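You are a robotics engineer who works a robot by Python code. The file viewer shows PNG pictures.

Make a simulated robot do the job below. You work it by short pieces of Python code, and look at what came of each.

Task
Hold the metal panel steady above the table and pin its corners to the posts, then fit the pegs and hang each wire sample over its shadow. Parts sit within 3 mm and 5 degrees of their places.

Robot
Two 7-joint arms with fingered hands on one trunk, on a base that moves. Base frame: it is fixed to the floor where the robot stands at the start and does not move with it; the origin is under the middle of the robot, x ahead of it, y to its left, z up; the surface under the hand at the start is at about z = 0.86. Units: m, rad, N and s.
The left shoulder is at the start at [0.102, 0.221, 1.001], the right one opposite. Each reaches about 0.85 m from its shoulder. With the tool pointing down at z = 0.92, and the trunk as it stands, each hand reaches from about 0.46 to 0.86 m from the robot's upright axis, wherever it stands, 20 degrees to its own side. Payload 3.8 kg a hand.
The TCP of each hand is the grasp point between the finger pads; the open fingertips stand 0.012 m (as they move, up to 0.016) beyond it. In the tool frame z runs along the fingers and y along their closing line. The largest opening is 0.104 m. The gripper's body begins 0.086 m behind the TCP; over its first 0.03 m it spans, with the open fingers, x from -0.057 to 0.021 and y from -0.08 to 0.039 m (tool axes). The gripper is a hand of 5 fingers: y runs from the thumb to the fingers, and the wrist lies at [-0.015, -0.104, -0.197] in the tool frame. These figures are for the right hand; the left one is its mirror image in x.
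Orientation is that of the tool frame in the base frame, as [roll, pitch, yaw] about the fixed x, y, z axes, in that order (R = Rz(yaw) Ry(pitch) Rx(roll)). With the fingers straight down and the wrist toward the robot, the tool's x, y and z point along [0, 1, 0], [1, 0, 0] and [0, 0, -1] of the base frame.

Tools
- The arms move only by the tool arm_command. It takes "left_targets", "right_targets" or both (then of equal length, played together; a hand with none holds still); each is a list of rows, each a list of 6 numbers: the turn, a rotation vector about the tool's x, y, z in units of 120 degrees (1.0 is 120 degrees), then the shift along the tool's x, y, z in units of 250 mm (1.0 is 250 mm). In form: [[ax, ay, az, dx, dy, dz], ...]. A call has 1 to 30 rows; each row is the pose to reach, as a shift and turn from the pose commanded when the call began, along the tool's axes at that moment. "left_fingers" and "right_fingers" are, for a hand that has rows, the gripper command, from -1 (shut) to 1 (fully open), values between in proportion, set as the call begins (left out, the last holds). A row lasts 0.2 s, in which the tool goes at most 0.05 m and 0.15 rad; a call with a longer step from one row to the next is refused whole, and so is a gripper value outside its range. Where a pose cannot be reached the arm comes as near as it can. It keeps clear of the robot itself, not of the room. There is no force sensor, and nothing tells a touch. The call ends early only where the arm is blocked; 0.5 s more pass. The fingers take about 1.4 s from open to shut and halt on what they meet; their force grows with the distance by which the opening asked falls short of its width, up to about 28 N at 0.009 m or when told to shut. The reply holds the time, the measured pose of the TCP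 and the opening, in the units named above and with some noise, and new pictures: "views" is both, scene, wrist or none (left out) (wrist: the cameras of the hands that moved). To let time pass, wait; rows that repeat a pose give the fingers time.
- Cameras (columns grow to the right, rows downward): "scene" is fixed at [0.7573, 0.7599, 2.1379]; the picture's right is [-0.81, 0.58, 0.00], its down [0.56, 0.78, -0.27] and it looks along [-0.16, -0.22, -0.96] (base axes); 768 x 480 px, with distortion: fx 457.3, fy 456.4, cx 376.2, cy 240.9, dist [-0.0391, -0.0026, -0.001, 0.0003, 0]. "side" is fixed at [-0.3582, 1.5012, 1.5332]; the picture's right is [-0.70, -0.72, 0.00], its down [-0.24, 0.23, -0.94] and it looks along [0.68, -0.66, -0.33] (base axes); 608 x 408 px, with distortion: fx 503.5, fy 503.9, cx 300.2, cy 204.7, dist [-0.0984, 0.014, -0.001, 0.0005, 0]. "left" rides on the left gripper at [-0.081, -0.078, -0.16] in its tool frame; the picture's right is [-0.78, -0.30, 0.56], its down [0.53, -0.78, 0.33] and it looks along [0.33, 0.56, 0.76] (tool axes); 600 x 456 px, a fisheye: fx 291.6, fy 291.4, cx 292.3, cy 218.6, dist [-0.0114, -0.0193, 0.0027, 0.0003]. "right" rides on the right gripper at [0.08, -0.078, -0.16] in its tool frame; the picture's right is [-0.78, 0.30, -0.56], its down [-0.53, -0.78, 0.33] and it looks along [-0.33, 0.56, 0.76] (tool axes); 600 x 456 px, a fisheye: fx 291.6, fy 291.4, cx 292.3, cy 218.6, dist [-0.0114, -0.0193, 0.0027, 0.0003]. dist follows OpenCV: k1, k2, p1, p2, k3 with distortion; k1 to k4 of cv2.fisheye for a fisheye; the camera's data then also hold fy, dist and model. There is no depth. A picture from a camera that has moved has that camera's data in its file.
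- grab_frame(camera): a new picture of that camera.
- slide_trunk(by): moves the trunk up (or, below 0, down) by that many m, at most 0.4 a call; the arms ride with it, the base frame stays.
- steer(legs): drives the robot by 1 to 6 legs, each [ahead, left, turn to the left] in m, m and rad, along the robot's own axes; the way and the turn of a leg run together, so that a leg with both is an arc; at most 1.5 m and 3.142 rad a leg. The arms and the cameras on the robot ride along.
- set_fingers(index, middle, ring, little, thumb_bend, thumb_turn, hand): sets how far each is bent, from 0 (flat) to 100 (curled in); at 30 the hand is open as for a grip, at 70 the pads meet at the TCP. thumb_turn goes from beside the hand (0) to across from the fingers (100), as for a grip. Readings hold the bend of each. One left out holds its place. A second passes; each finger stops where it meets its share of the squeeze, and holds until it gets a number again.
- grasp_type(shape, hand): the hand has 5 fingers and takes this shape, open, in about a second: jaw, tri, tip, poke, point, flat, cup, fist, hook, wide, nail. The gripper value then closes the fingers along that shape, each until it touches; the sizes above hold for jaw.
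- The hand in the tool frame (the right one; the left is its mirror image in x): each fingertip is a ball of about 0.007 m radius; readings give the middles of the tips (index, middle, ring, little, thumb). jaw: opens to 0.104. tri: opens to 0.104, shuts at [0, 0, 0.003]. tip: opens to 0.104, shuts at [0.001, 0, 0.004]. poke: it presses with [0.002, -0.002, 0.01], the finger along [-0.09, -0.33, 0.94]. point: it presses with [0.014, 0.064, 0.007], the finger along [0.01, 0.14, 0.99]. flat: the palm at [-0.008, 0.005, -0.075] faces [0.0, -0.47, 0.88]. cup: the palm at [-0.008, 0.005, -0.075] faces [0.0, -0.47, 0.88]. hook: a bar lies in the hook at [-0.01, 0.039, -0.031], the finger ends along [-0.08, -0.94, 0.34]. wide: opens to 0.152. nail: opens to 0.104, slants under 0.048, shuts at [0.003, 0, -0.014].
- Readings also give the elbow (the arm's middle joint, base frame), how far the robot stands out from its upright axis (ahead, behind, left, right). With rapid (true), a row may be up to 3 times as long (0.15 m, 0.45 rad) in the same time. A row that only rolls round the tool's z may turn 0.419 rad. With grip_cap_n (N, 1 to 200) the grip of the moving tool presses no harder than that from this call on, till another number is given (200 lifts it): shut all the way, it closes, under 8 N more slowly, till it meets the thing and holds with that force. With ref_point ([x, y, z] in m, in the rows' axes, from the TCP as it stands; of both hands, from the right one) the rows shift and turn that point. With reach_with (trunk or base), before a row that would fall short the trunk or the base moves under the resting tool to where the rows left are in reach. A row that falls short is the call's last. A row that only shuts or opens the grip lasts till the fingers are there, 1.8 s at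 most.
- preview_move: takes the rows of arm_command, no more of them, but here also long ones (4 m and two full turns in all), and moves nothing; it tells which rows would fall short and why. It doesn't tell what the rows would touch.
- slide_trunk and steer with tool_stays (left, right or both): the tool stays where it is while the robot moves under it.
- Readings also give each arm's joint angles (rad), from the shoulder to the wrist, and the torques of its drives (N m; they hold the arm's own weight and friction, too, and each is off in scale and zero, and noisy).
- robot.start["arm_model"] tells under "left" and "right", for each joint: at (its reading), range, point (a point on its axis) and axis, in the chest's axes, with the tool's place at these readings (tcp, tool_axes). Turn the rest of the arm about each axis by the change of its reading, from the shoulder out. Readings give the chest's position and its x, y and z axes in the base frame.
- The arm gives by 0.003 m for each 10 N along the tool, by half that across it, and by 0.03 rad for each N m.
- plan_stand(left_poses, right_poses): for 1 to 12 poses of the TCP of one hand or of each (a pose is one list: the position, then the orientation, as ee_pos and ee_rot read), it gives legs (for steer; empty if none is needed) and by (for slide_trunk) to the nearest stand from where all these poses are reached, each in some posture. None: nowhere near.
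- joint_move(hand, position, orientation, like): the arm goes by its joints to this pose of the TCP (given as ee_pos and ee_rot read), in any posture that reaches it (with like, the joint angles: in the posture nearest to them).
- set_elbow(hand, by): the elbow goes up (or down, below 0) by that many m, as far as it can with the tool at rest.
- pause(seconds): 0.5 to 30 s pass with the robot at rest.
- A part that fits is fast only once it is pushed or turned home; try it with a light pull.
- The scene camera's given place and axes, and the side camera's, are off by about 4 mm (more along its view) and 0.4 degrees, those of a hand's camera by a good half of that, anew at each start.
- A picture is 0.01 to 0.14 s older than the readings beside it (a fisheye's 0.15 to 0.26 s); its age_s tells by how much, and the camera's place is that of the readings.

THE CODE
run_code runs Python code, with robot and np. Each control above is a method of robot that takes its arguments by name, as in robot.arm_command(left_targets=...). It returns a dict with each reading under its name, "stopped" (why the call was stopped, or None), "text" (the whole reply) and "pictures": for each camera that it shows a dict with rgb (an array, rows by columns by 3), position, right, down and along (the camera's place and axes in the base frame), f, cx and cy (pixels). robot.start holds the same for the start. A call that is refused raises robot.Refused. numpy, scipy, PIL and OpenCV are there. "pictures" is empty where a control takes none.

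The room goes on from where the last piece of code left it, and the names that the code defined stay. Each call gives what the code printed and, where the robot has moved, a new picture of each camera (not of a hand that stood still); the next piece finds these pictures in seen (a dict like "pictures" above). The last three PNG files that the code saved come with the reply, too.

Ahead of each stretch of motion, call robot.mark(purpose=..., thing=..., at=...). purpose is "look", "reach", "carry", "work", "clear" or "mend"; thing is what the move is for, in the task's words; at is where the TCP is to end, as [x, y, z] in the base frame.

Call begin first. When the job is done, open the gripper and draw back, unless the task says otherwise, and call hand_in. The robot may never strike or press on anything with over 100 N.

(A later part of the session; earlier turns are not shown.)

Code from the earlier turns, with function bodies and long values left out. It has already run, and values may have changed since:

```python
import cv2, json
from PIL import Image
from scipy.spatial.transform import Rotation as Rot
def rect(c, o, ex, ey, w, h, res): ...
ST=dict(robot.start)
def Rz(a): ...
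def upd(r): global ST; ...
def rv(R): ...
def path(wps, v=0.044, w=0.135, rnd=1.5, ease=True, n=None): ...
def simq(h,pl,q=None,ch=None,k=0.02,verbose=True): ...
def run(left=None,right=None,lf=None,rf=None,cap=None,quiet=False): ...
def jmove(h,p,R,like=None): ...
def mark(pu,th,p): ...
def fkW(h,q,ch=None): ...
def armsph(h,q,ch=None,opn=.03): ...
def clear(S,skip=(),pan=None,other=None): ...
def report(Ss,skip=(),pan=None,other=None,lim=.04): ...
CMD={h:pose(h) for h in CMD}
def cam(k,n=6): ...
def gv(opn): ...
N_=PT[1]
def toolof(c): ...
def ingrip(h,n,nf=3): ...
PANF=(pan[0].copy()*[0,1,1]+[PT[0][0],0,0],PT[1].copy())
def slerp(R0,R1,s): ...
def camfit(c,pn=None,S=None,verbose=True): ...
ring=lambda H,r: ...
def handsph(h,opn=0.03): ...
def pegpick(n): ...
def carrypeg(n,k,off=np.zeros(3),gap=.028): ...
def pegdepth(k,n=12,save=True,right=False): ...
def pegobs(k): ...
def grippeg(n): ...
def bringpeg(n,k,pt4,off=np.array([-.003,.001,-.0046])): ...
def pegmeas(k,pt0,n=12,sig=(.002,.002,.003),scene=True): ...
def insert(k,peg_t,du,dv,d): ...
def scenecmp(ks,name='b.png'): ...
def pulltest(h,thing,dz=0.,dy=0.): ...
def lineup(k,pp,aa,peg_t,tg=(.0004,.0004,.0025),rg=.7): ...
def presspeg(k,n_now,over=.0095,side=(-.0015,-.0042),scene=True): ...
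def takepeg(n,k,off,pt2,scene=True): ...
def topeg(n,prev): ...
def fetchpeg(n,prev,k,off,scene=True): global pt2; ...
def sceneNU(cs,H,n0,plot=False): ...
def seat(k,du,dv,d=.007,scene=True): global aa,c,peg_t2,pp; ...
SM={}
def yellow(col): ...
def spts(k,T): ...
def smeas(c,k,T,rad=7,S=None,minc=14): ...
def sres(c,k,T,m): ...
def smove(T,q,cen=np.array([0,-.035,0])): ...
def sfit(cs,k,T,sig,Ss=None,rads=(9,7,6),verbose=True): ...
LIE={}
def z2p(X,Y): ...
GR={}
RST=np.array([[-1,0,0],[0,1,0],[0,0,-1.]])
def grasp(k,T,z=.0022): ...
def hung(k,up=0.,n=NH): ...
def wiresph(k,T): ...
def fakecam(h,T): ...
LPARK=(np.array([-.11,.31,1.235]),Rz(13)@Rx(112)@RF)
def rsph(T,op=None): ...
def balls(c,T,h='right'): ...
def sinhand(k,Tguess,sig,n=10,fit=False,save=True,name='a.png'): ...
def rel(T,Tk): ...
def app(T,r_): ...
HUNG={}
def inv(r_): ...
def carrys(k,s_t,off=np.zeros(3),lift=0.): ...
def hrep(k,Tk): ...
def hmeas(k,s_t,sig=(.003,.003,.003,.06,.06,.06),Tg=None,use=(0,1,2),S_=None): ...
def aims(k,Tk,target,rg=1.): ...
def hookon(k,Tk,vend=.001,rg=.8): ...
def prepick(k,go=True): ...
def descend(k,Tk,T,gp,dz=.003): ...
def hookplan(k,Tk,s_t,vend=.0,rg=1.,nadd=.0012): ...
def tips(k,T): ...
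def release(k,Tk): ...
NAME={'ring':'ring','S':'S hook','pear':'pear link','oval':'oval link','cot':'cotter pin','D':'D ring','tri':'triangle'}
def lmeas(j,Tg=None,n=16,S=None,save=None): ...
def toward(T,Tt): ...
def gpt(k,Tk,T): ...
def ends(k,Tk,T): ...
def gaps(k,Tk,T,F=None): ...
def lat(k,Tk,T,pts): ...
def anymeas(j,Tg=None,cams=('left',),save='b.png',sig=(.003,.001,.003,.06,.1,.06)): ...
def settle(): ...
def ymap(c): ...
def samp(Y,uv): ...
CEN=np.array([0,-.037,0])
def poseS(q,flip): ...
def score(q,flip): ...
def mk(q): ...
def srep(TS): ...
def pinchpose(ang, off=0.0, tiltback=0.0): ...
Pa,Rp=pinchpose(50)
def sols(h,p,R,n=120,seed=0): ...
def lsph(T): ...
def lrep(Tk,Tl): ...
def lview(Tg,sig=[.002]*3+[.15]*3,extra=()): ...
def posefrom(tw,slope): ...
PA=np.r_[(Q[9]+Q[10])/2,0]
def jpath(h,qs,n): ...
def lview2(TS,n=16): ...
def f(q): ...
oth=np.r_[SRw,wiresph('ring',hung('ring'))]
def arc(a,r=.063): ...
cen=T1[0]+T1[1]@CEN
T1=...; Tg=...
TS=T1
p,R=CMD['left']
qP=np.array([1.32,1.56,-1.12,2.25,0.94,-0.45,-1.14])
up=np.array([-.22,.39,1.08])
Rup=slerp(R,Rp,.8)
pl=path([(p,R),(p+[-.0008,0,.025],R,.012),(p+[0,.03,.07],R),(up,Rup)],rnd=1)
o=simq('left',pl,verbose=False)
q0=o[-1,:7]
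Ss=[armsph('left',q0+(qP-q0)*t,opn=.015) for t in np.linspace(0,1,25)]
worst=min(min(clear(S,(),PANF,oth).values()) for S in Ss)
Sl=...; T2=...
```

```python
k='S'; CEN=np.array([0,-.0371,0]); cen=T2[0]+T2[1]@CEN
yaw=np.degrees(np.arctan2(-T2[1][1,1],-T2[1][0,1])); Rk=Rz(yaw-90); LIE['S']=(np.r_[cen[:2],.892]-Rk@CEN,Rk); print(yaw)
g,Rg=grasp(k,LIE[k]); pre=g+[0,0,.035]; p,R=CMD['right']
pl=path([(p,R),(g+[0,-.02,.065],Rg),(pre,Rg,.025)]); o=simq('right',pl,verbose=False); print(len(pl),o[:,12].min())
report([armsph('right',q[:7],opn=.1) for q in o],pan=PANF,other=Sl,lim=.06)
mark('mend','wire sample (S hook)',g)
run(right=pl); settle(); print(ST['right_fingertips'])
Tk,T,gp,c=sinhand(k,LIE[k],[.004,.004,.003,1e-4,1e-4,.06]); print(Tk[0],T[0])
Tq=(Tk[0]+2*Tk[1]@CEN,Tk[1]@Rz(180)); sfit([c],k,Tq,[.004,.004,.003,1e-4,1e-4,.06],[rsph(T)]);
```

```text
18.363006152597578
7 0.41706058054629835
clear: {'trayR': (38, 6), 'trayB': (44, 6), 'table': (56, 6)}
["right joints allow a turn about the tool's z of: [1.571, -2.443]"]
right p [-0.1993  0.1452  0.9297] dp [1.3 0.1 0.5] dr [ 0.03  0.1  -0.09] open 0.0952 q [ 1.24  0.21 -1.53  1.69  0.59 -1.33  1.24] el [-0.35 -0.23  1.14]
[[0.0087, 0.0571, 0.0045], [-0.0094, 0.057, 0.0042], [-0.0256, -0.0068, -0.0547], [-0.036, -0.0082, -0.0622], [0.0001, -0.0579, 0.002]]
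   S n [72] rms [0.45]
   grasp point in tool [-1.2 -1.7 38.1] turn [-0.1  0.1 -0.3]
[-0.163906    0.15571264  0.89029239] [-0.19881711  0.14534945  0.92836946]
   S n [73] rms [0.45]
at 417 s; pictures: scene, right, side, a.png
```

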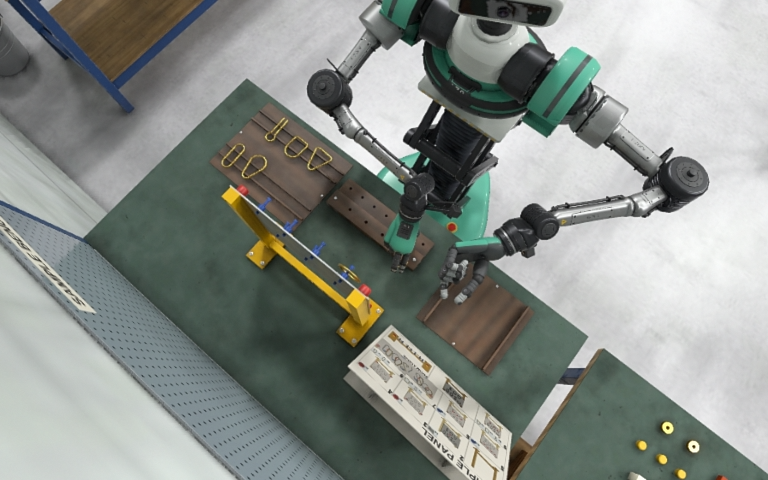

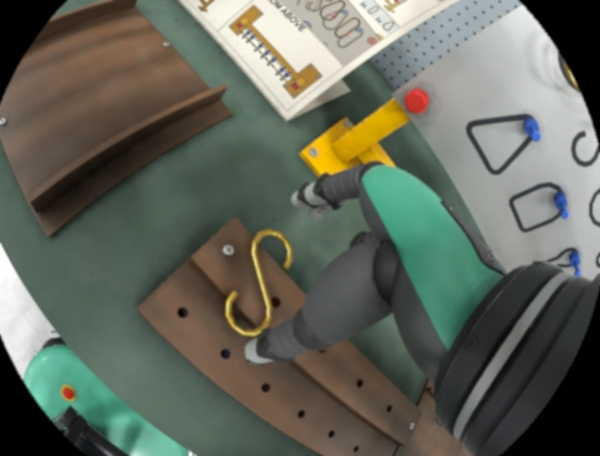

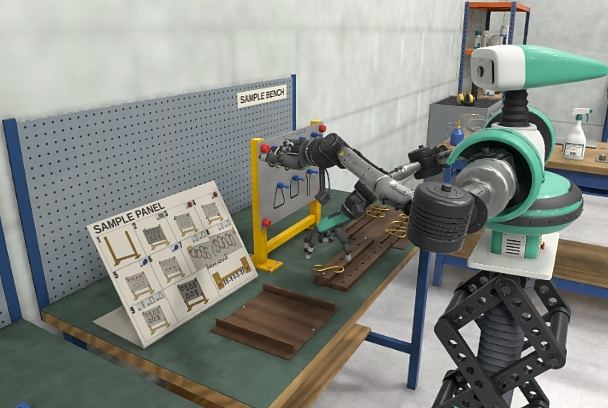

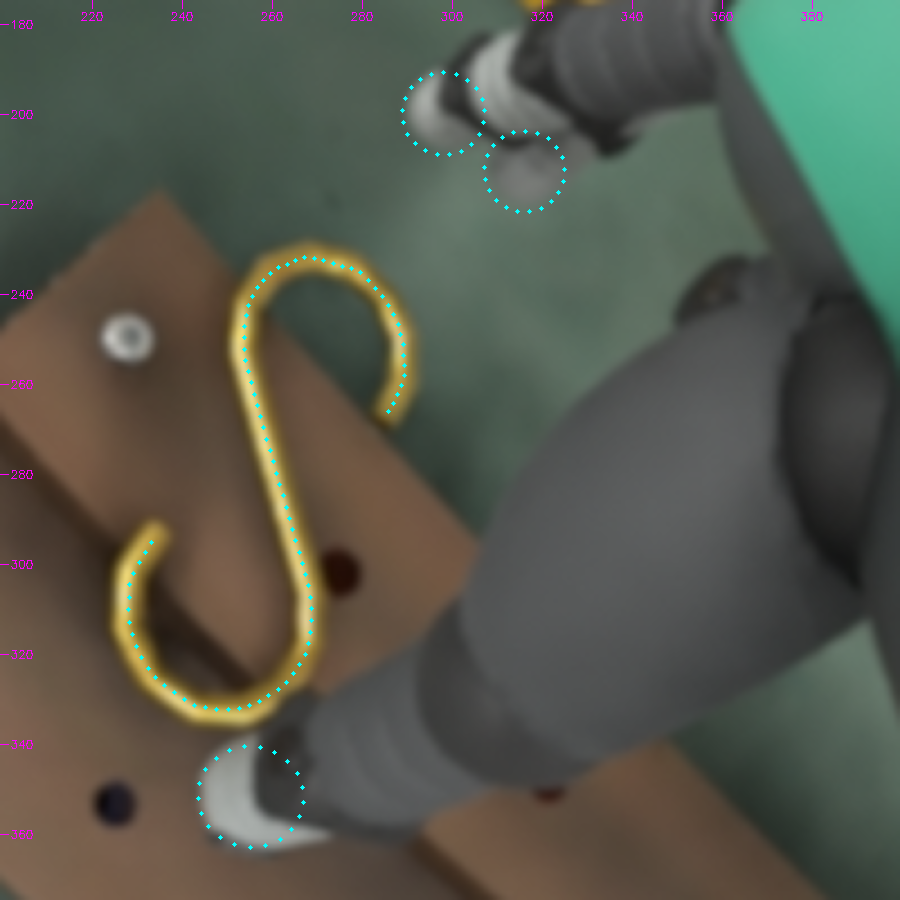

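```python
def descend(k,Tk,T,gp,dz=.0031):
    p,R=CMD['right']; yaw=rv(T[1].T@Tk[1]@RST)[2]
    R1=R@Rot.from_rotvec([0,0,yaw]).as_matrix()
    p1=p+R@(gp-[0,.0003,dz]); p1[2]=max(p1[2],.8762)
    print('to',np.round(p1,4))
    run(right=path([(p,R),(p1+[0,0,.012],R1,.016),(p1,R1,.007)],rnd=1)); settle()
    return sinhand(k,Tk,[.004,.004,.004,1e-4,1e-4,.06])
Tk,T,gp,c=descend(k,Tk,T,gp)
```

```text
to [-0.202   0.1433  0.8942]
["right joints allow a turn about the tool's z of: [1.571, -2.269]"]
right p [-0.2012  0.1438  0.8939] dp [ 0.8  0.5 -0.3] dr [-0.03  0.09  0.09] open 0.0952 q [ 1.18  0.21 -1.57  1.66  0.52 -1.27  1.25] el [-0.36 -0.23  1.12]
   S n [63] rms [0.39]
   grasp point in tool [-0.3  0.7  3.2] turn [-0.   0.1  0.6]
at 419 s; pictures: scene, right, side, a.png
```

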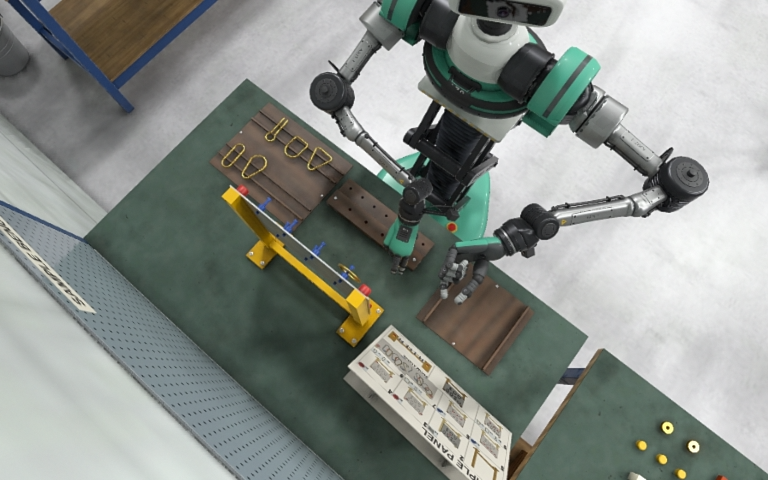

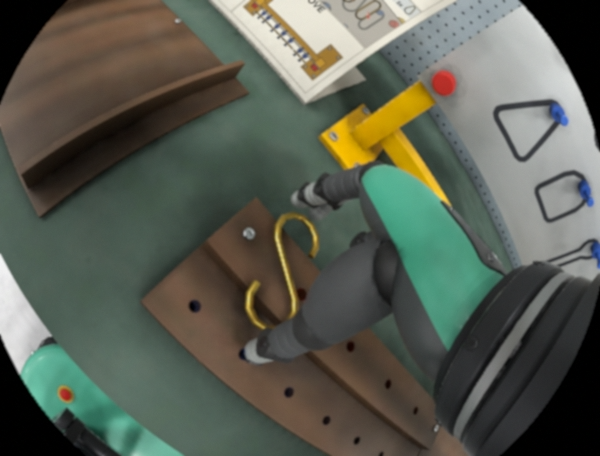

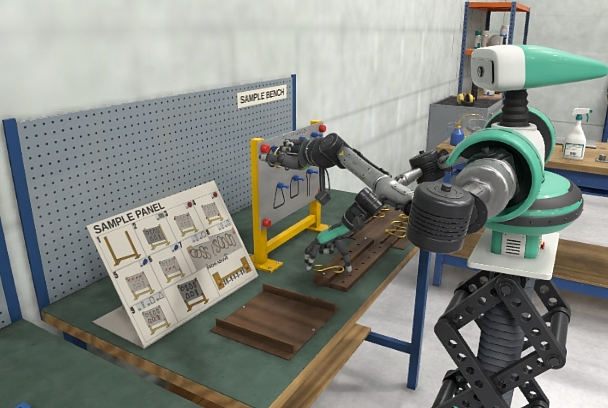

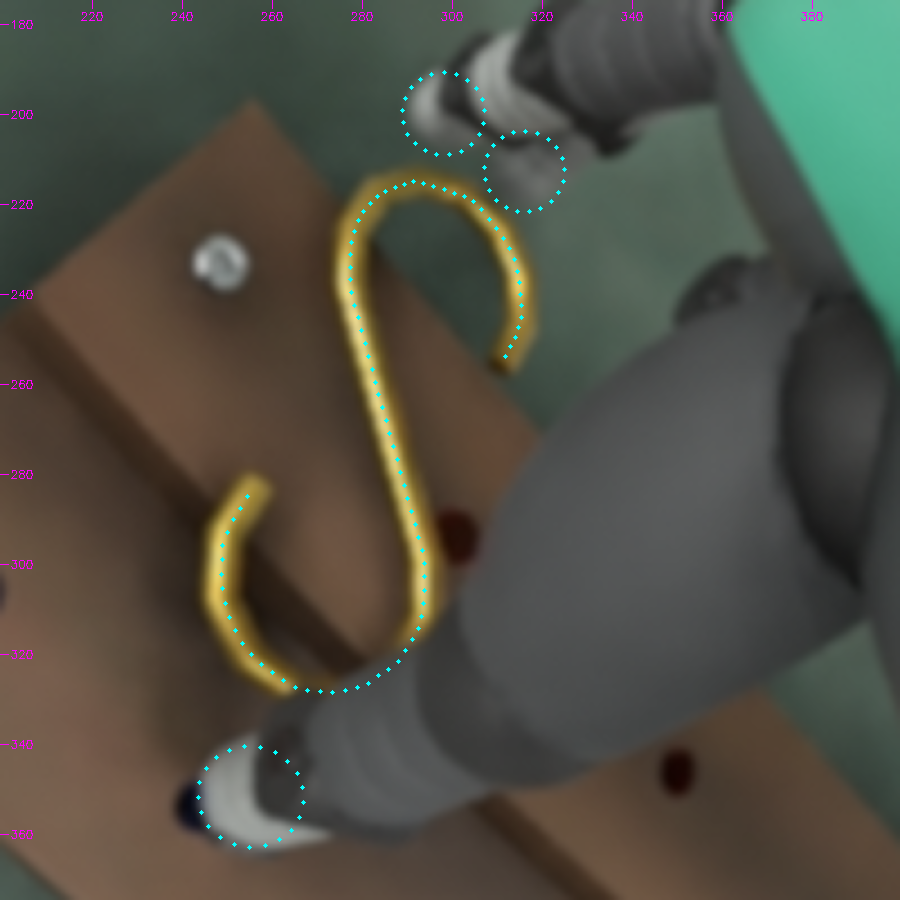

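```python
def closeon(k,Tk,cap=5):
    run(right=[CMD['right']],rf=-1,cap=cap); settle()
    print(np.round(np.array(ST['right_fingertips'])[[0,1,4]]*1e3,1).tolist(),ST['right_opening'])
    Tk,T,gp,c=sinhand(k,Tk,[.003,.003,.003,.06,.06,.06]); ends(k,Tk,T); return Tk,T,gp,c
Tk,T,gp,c=closeon(k,Tk)
```

```text
["right joints allow a turn about the tool's z of: [1.571, -2.269]"]
right p [-0.2011  0.1436  0.8939] dp [ 1.   0.3 -0.3] dr [ 0.08  0.12 -0.09] open 0.0823 q [ 1.18  0.21 -1.57  1.66  0.52 -1.27  1.25] el [-0.36 -0.23  1.12]
[[9.0, 49.8, 4.0], [-9.2, 51.4, 3.7], [0.1, -48.2, 2.8]] 0.0819
   S n [62] rms [0.45]
   grasp point in tool [ 0.1 -0.1  0.3] turn [1.6 0.3 0.8]
   top wire in tool [-0.5 41.4  1.4] bottom [  0.8 -41.6  -0.9]
at 420 s; pictures: scene, right, side, a.png
```

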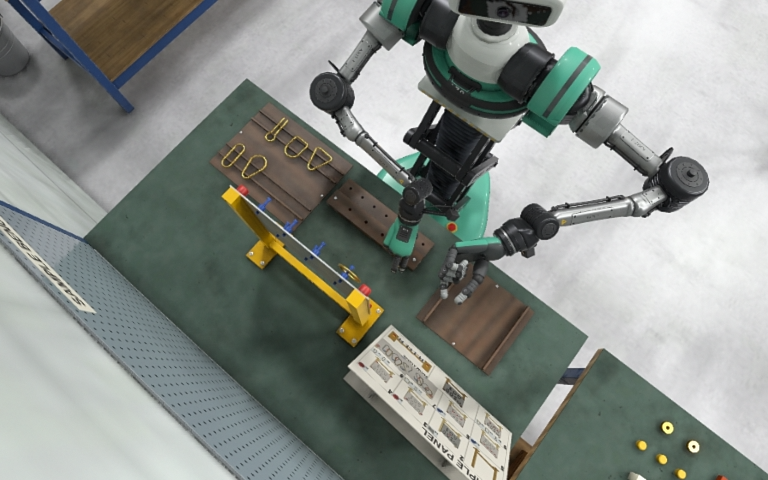

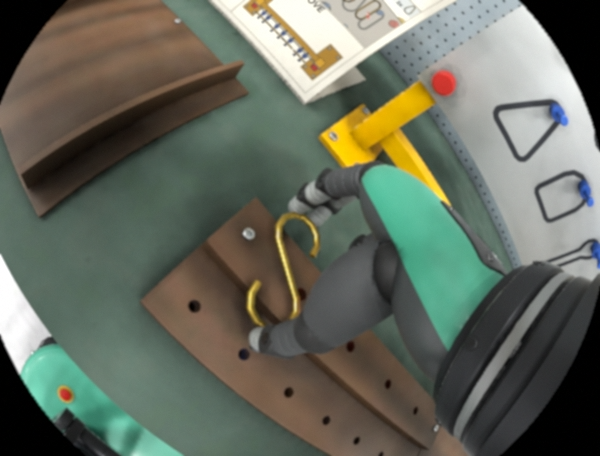

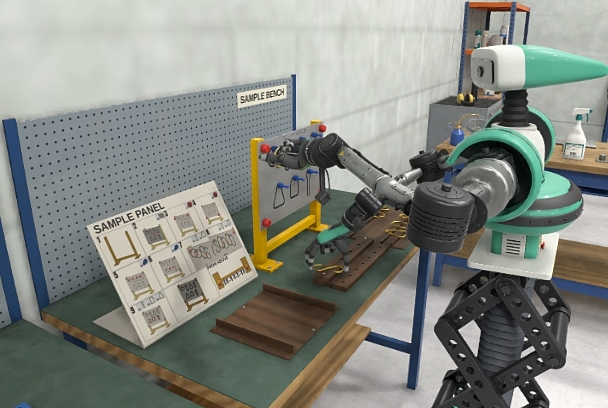

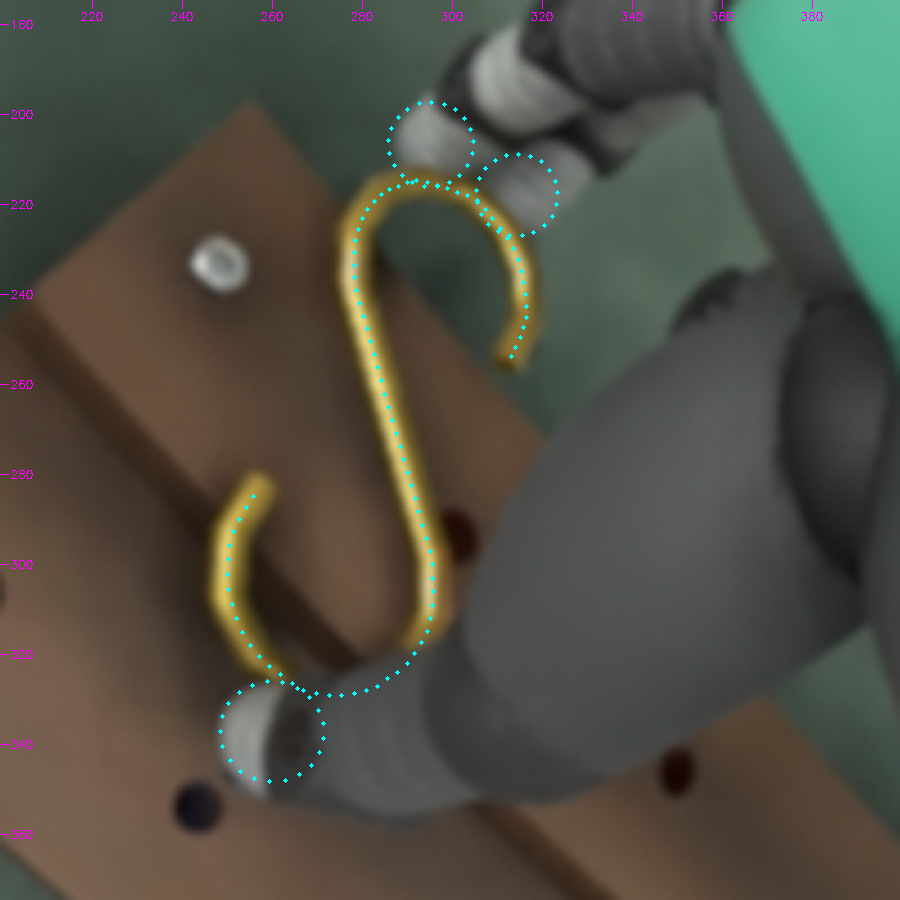

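```python
s_t=rel(T,Tk); pl=carrys(k,s_t,lift=.02)
mark('carry','wire sample (S hook)',app(hung(k),inv(s_t))[0])
run(right=pl); settle()
def hm(k,s_t):
    Tk,T,s_t=hmeas(k,s_t); print('   in hand',np.round(s_t[0]*1e3,1),np.round(np.degrees(rv(s_t[1]@RST)),1)); return Tk,T,s_t
Tk,T,s_t=hm(k,s_t)
pl=hookplan(k,Tk,s_t,vend=0,nadd=.0005)
```

```text
16 rows, margin 0.50 err 0.0000 j6 max -1.28
clear: {'peg_Sk': (16, 12)}
["right joints allow a turn about the tool's z of: [2.094, -5.411]"]
right p [-0.0496  0.0384  1.1818] dp [1.3 0.8 0.2] dr [0.1  0.1  0.11] open 0.0819 q [ 1.41  0.36 -1.83  1.62 -0.94 -1.58  1.95] el [-0.34 -0.27  1.18]
  cam: pan 153 0.65 frame 0 0.00 [ 0.3 -2.4  1.5 -0.3 -0.5  3.3]
   S n [63] rms [0.32]
   top off (u,v,n) [-0.7 13.9 43.3] turn (u,v,n) [ 2.8 -1.5  1.1]
   S n [64, 73] rms [0.35, 0.21]
   top off (u,v,n) [-1.  13.3 43.9] turn (u,v,n) [ 2.2 -1.   1. ]
   in hand [-1.2 39.3  3.3] [-0.6 -0.8 -0.4]
5 rows, margin 0.46 err 0.0000 q end [ 1.28  0.36 -1.68  1.54 -1.02 -1.45  1.96]
clear: {'peg_Sk': (0, 4), 'peg_S': (6, 4), 'panel': (18, 4)}
  tip 0 [-10.1   9.8  21.2]
  tip 1 [ 8.1 12.2 20.9]
  tip 4 [ -1.8 -87.4  23.1]
at 425 s; pictures: scene, right, side, a.png
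```

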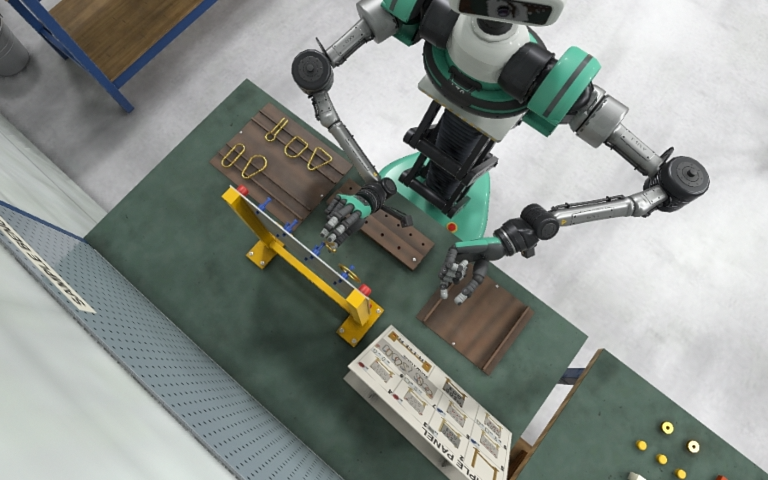

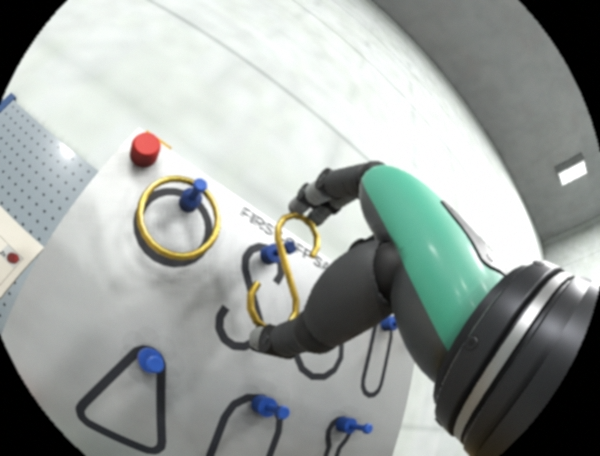

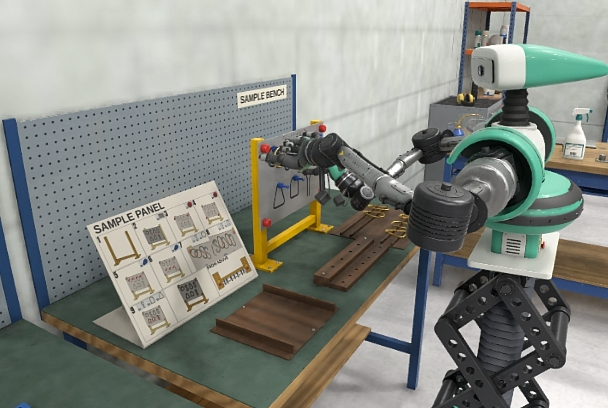

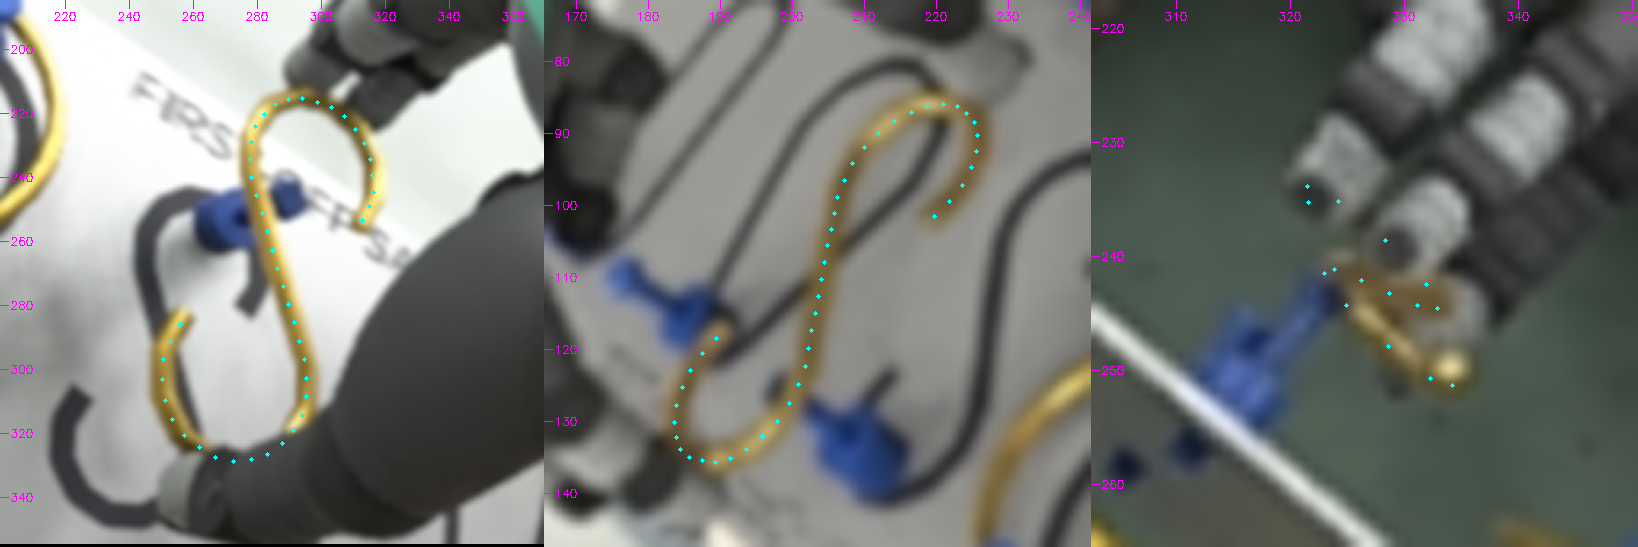

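```python
pl=hookplan(k,Tk,s_t,vend=-.0003,nadd=.0007)
run(right=pl); settle()
Tk,T,s_t=hm(k,s_t); tips(k,T)
```

```text
5 rows, margin 0.46 err 0.0000 q end [ 1.28  0.36 -1.68  1.54 -1.02 -1.45  1.96]
clear: {'peg_Sk': (-1, 4), 'peg_S': (6, 4), 'panel': (18, 4)}
  tip 0 [-10.1   9.5  21.4]
  tip 1 [ 8.1 11.9 21.1]
  tip 4 [ -1.8 -87.7  23.3]
["right joints allow a turn about the tool's z of: [2.094, -2.443]"]
right p [-0.0299  0.037   1.1689] dp [ 0.3 -0.1  0.6] dr [-0.17 -0.1  -0.35] open 0.0819 q [ 1.39  0.35 -1.81  1.55 -0.92 -1.53  2.  ] el [-0.35 -0.27  1.18]
  cam: pan 147 0.56 frame 0 0.00 [ 0.1 -1.5  2.2  0.7  1.3  2.3]
   S n [58] rms [0.23]
   top off (u,v,n) [-0.1  0.1 23.3] turn (u,v,n) [ 0.5 -0.2  0.2]
   S n [58, 67] rms [0.24, 0.22]
   top off (u,v,n) [-0.3 -0.2 23.6] turn (u,v,n) [0.7 0.  0.4]
   in hand [-0.7 38.9  2.3] [-1.1 -0.6 -0.6]
  tip 0 [-10.    9.9  22.2] gap to collar 4.9
  tip 1 [ 8.2 12.3 22. ] gap to collar 5.1
  tip 4 [ -1.3 -87.2  23.7] gap to collar 73.1
at 426 s; pictures: scene, right, side, a.png
```

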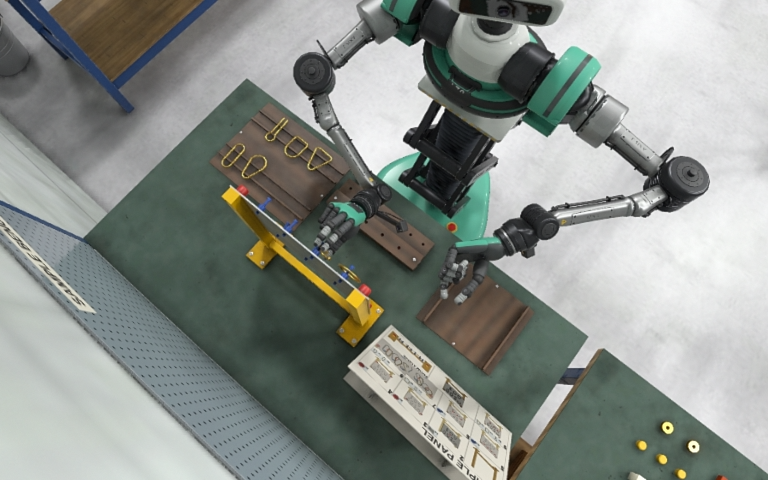

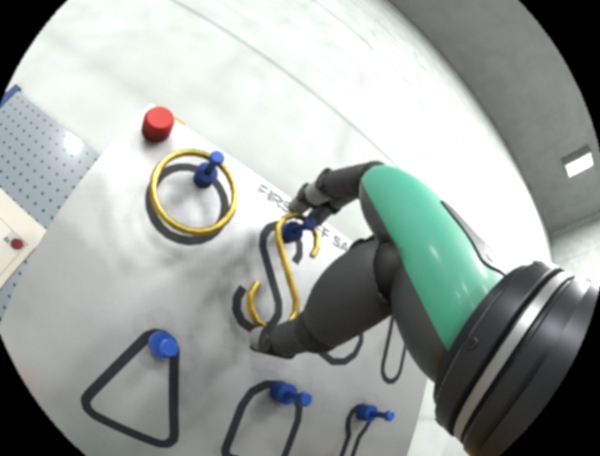

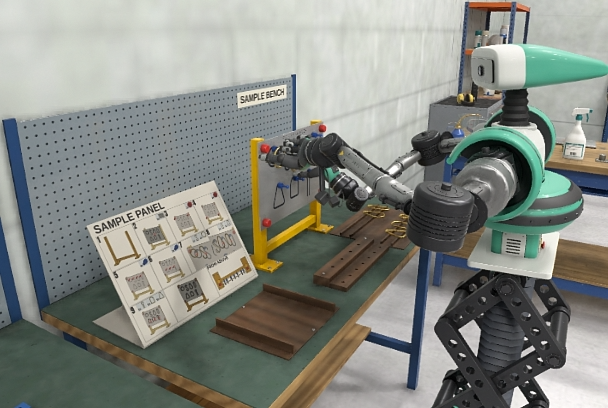

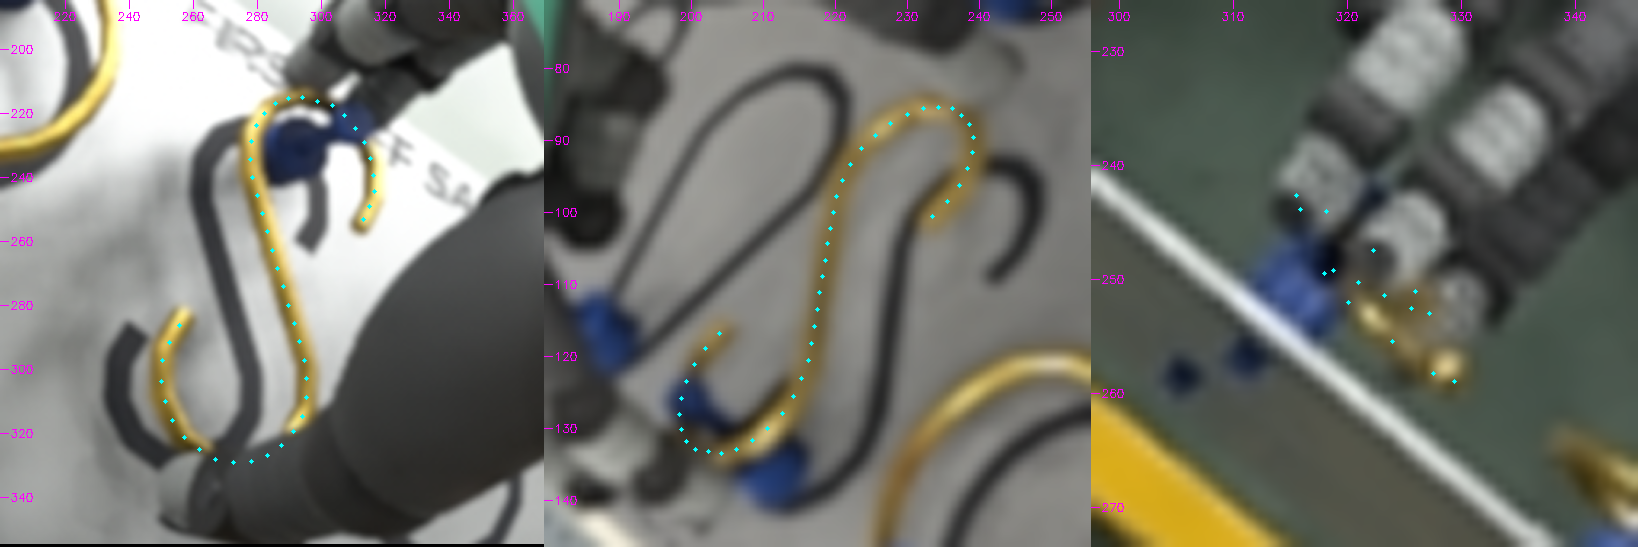

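```python
def nudge(k,s_t,d):
    p,R=CMD['right']; p1=p+N_@np.array(d)/1e3
    run(right=path([(p,R),(p1,R,.002)],rnd=1),quiet=True); settle()
    Tk,T,s_t=hm(k,s_t); tips(k,T); return Tk,T,s_t
Tk,T,s_t=nudge(k,s_t,[.3,-.7,-2.2])
```

```text
["right joints allow a turn about the tool's z of: [2.094, -2.443]"]
  cam: pan 142 0.67 frame 0 0.00 [ 0.  -1.9  1.1 -0.4 -0.5  1.9]
   S n [59] rms [0.21]
   top off (u,v,n) [-0.  -0.9 21.7] turn (u,v,n) [-0.1  0.1 -0.1]
   S n [59, 66] rms [0.22, 0.21]
   top off (u,v,n) [ 0.1 -0.6 21.4] turn (u,v,n) [0.4 0.1 0.2]
   in hand [-0.9 38.9  2.5] [-0.8 -0.5 -0.3]
  tip 0 [-9.8  9.3 20.3] gap to collar 2.9
  tip 1 [ 8.4 11.8 20.1] gap to collar 3.4
  tip 4 [ -1.1 -87.8  21.7] gap to collar 73.4
at 428 s; pictures: scene, side, a.png
```

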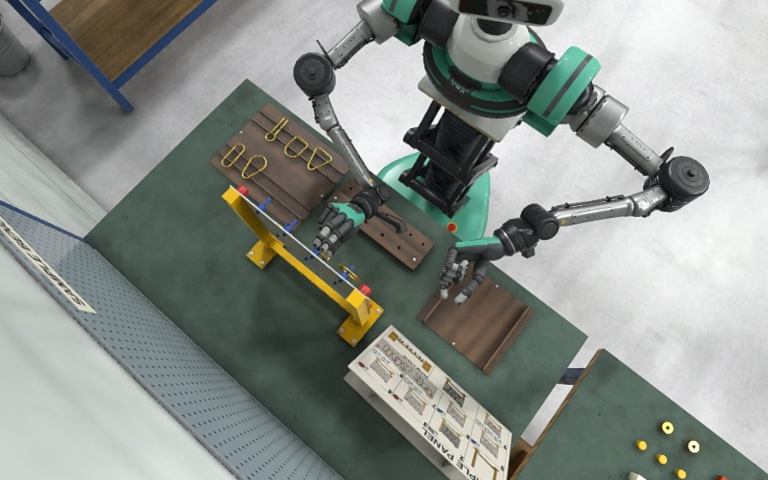

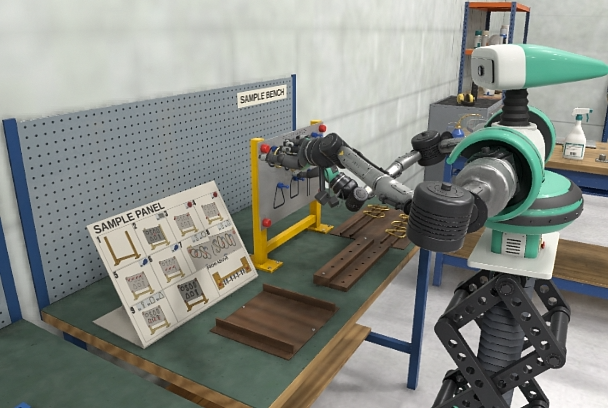

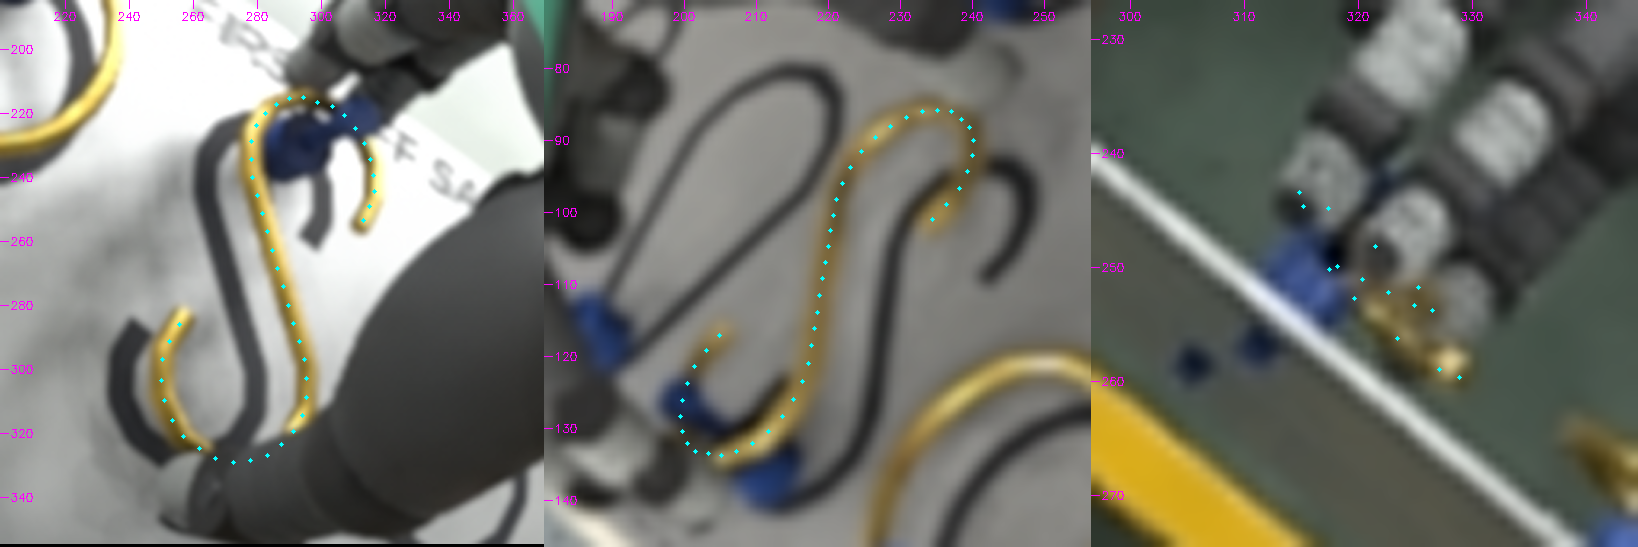

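```python
def release(k,Tk):
    mark('clear','wire sample (%s)'%NAME[k],CMD['right'][0]+N_[:,2]*.055)
    run(right=[CMD['right']],rf=gv(min(GR[k][1]+.014,.104)),quiet=True); upd(robot.pause(seconds=0.8))
    Tk,T,_=hmeas(k,None,Tg=Tk); gaps(k,Tk,T); return Tk,T
Tk,T=release(k,Tk)
```

```text
["right joints allow a turn about the tool's z of: [2.094, -2.443]"]
  cam: pan 142 0.58 frame 0 0.00 [ 0.  -1.9  1.1 -0.4 -0.6  1.7]
   S n [59] rms [0.23]
   top off (u,v,n) [-0.5 -1.1 20.9] turn (u,v,n) [ 0.2 -0.8  3. ]
   S n [59, 77] rms [0.24, 0.21]
   top off (u,v,n) [-0.4 -0.9 20.6] turn (u,v,n) [ 0.5 -1.   3.2]
   tip-wire gaps [5.7, 5.6, 9.1]
at 447 s; pictures: scene, right, side, a.png
```

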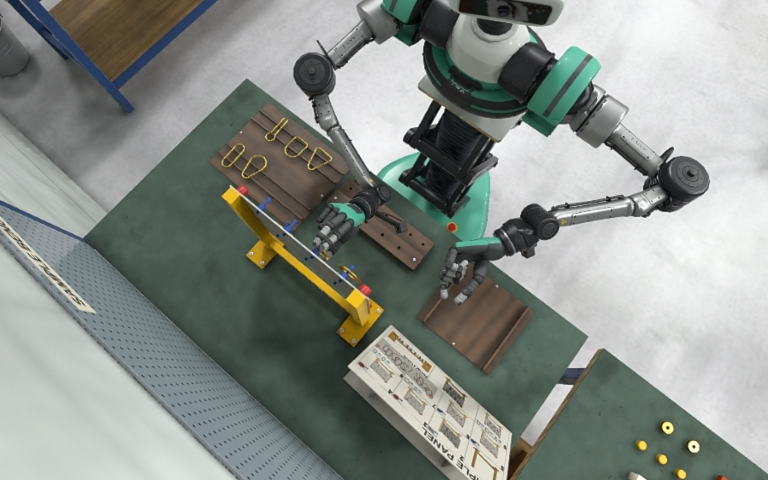

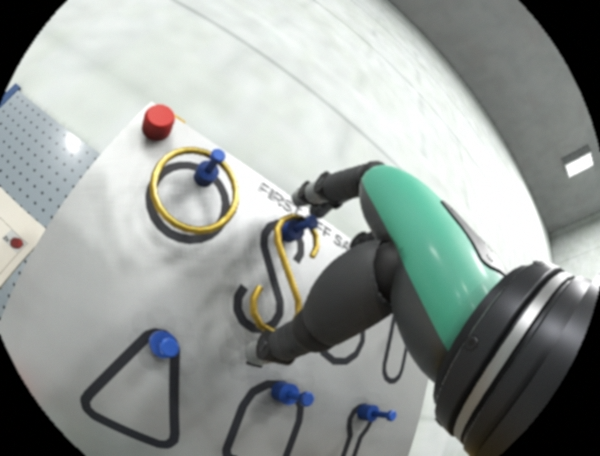

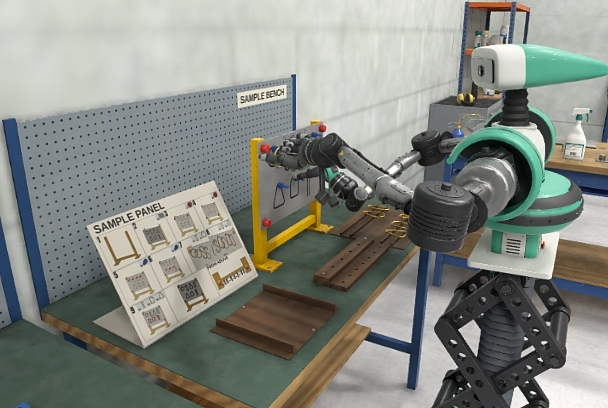

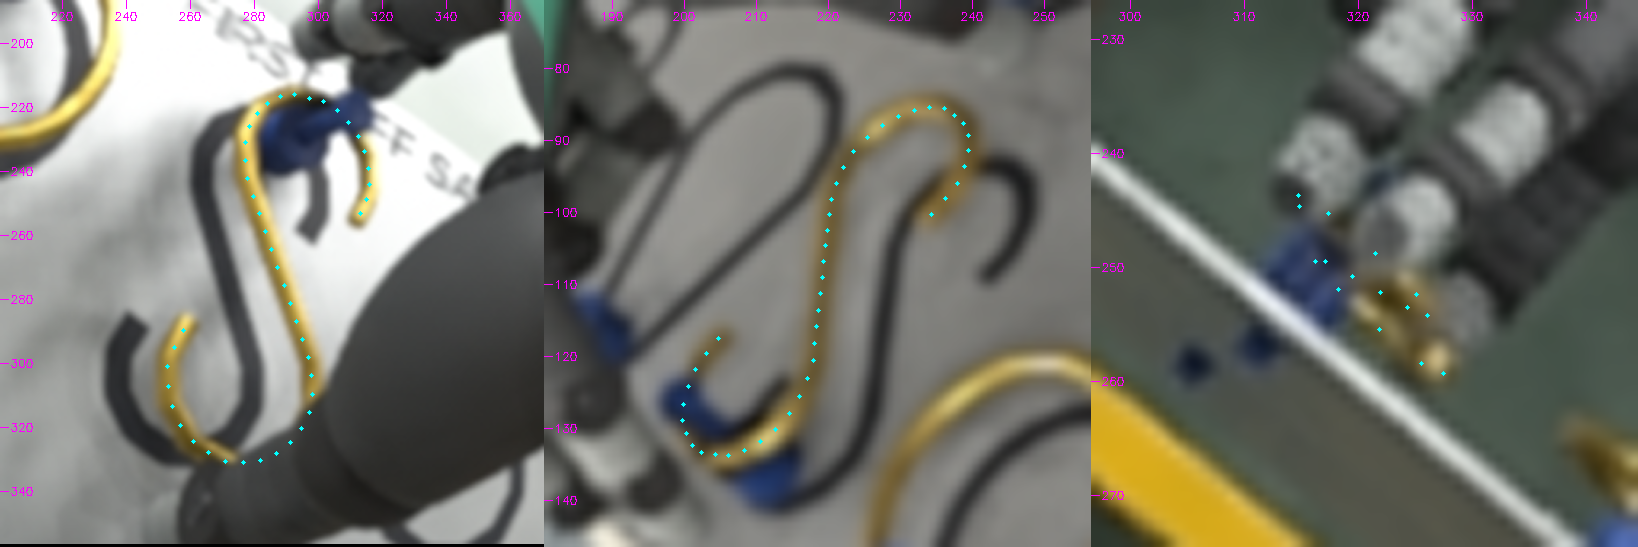

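```python
c0=camfit(cam('right',12),verbose=False); S0=rsph(toolof(c0))
for i in range(6):
    upd(robot.pause(seconds=0.5+.07*i)); c=cam('right',1); c2=dict(c0); c2['rgb']=c['rgb']; c2['rgbf']=c.get('rgbf',c['rgb'])
    Tq,ms=sfit([c2],k,Tk,[.002,.002,.001,.03,.03,.08],[S0],verbose=False); hrep(k,Tq)
print(ST['clock'] if 'clock' in ST else [a for a in ST][:3])
```

```text
top off (u,v,n) [-0.3 -0.9 20.7] turn (u,v,n) [ 0.5 -1.   3.1]
   top off (u,v,n) [-0.3 -0.9 20.7] turn (u,v,n) [ 0.5 -1.   3.1]
   top off (u,v,n) [-0.3 -0.9 20.6] turn (u,v,n) [ 0.5 -1.   3.1]
   top off (u,v,n) [-0.4 -1.  20.7] turn (u,v,n) [ 0.4 -0.9  3.1]
   top off (u,v,n) [-0.4 -0.9 20.7] turn (u,v,n) [ 0.5 -1.   3.1]
   top off (u,v,n) [-0.4 -0.9 20.7] turn (u,v,n) [ 0.5 -1.   3.1]
458.4
at 459 s; pictures: scene, side
```

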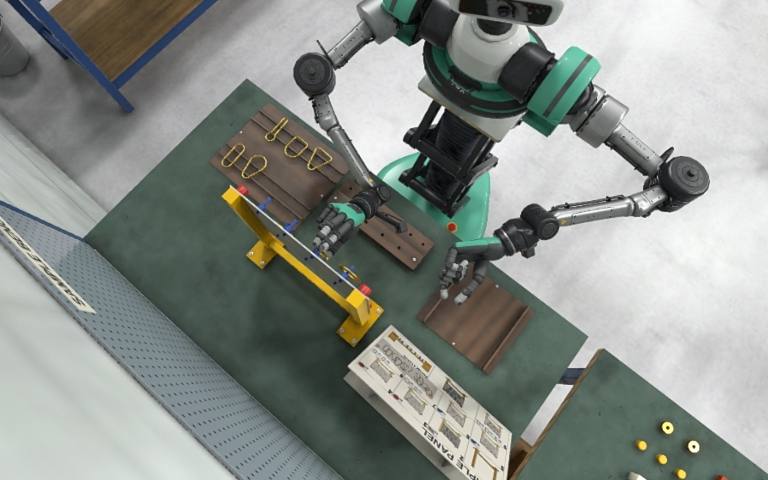

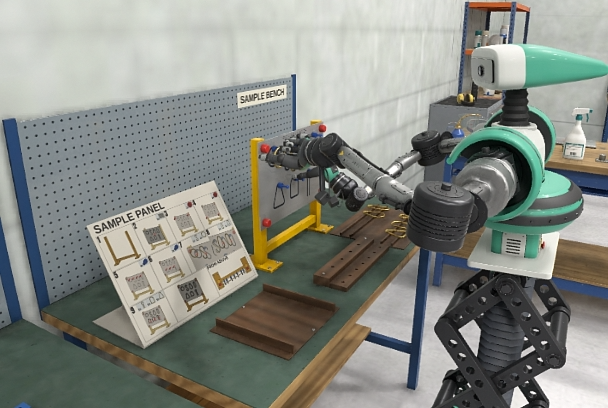

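```python
HUNG['S']=hung('S')
img=np.full((520,1500,3),255,np.uint8); sc=4.4
for n_,j in enumerate(['pear','oval','cot','D','tri']):
    Q=SM[j][0]*1e3; ox,oy=150+300*n_,110
    f=lambda u,v:(int(ox+u*sc),int(oy-v*sc))
    for q in Q: cv2.circle(img,f(*q),int(2.5*sc),(210,170,40),-1)
    cv2.circle(img,f(0,0),int(2.7*sc),(0,0,255),-1); cv2.circle(img,f(0,0),int(8*sc),(0,0,255),1)
    out=[]
    for u in (-9.2,9.2):
        v=40
        while np.linalg.norm(Q-[u,v],axis=1).min()>9.5: v-=.05
        i=np.linalg.norm(Q-[u,v],axis=1).argmin(); out.append((round(v,1),round(np.degrees(np.arctan2(abs(u-Q[i,0]),v-Q[i,1]))))); cv2.circle(img,f(u,v),int(7*sc),(90,90,90),2)
    v=-120
    while np.linalg.norm(Q-[0,v],axis=1).min()>9.5: v+=.05
    cv2.circle(img,f(0,v),int(7*sc),(90,90,90),2)
    L=np.linalg.norm(np.diff(Q,axis=0),axis=1); com=(Q[:-1]*L[:,None]).sum(0)/L.sum()
    print(j,'fingers (v,angle)',out,'thumb',round(v,1),'apex',np.round(Q[Q[:,1].argmax()],1),'com',np.round(com,1),'width',np.round([Q[:,0].min(),Q[:,0].max()],1))
Image.fromarray(img).save('a.png')
cs=cam('scene',24); Image.fromarray(rect(cs,[-.05,-.15,.877],[0,-1,0],[-1,0,0],.35,.28,.0004)).save('b.png')
```

```text
pear fingers (v,angle) [(12.4, 23), (12.4, 23)] thumb -88.6 apex [0. 6.] com [  0.  -39.6] width [-25.7  25.7]
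oval fingers (v,angle) [(12.3, 23), (12.3, 23)] thumb -89.9 apex [0. 6.] com [  0.  -37.9] width [-15.1  15.1]
cot fingers (v,angle) [(12.4, 28), (12.4, 28)] thumb -89.5 apex [-1.   5.5] com [ -0.1 -35.3] width [-13.7  13.7]
D fingers (v,angle) [(13.2, 21), (13.2, 21)] thumb -69.9 apex [0. 6.] com [  0.  -30.7] width [-24.1  24.1]
tri fingers (v,angle) [(12.4, 23), (12.4, 23)] thumb -74.9 apex [0. 6.] com [  0.  -36.9] width [-29.5  29.5]
at 467 s; pictures: a.png, b.png
```

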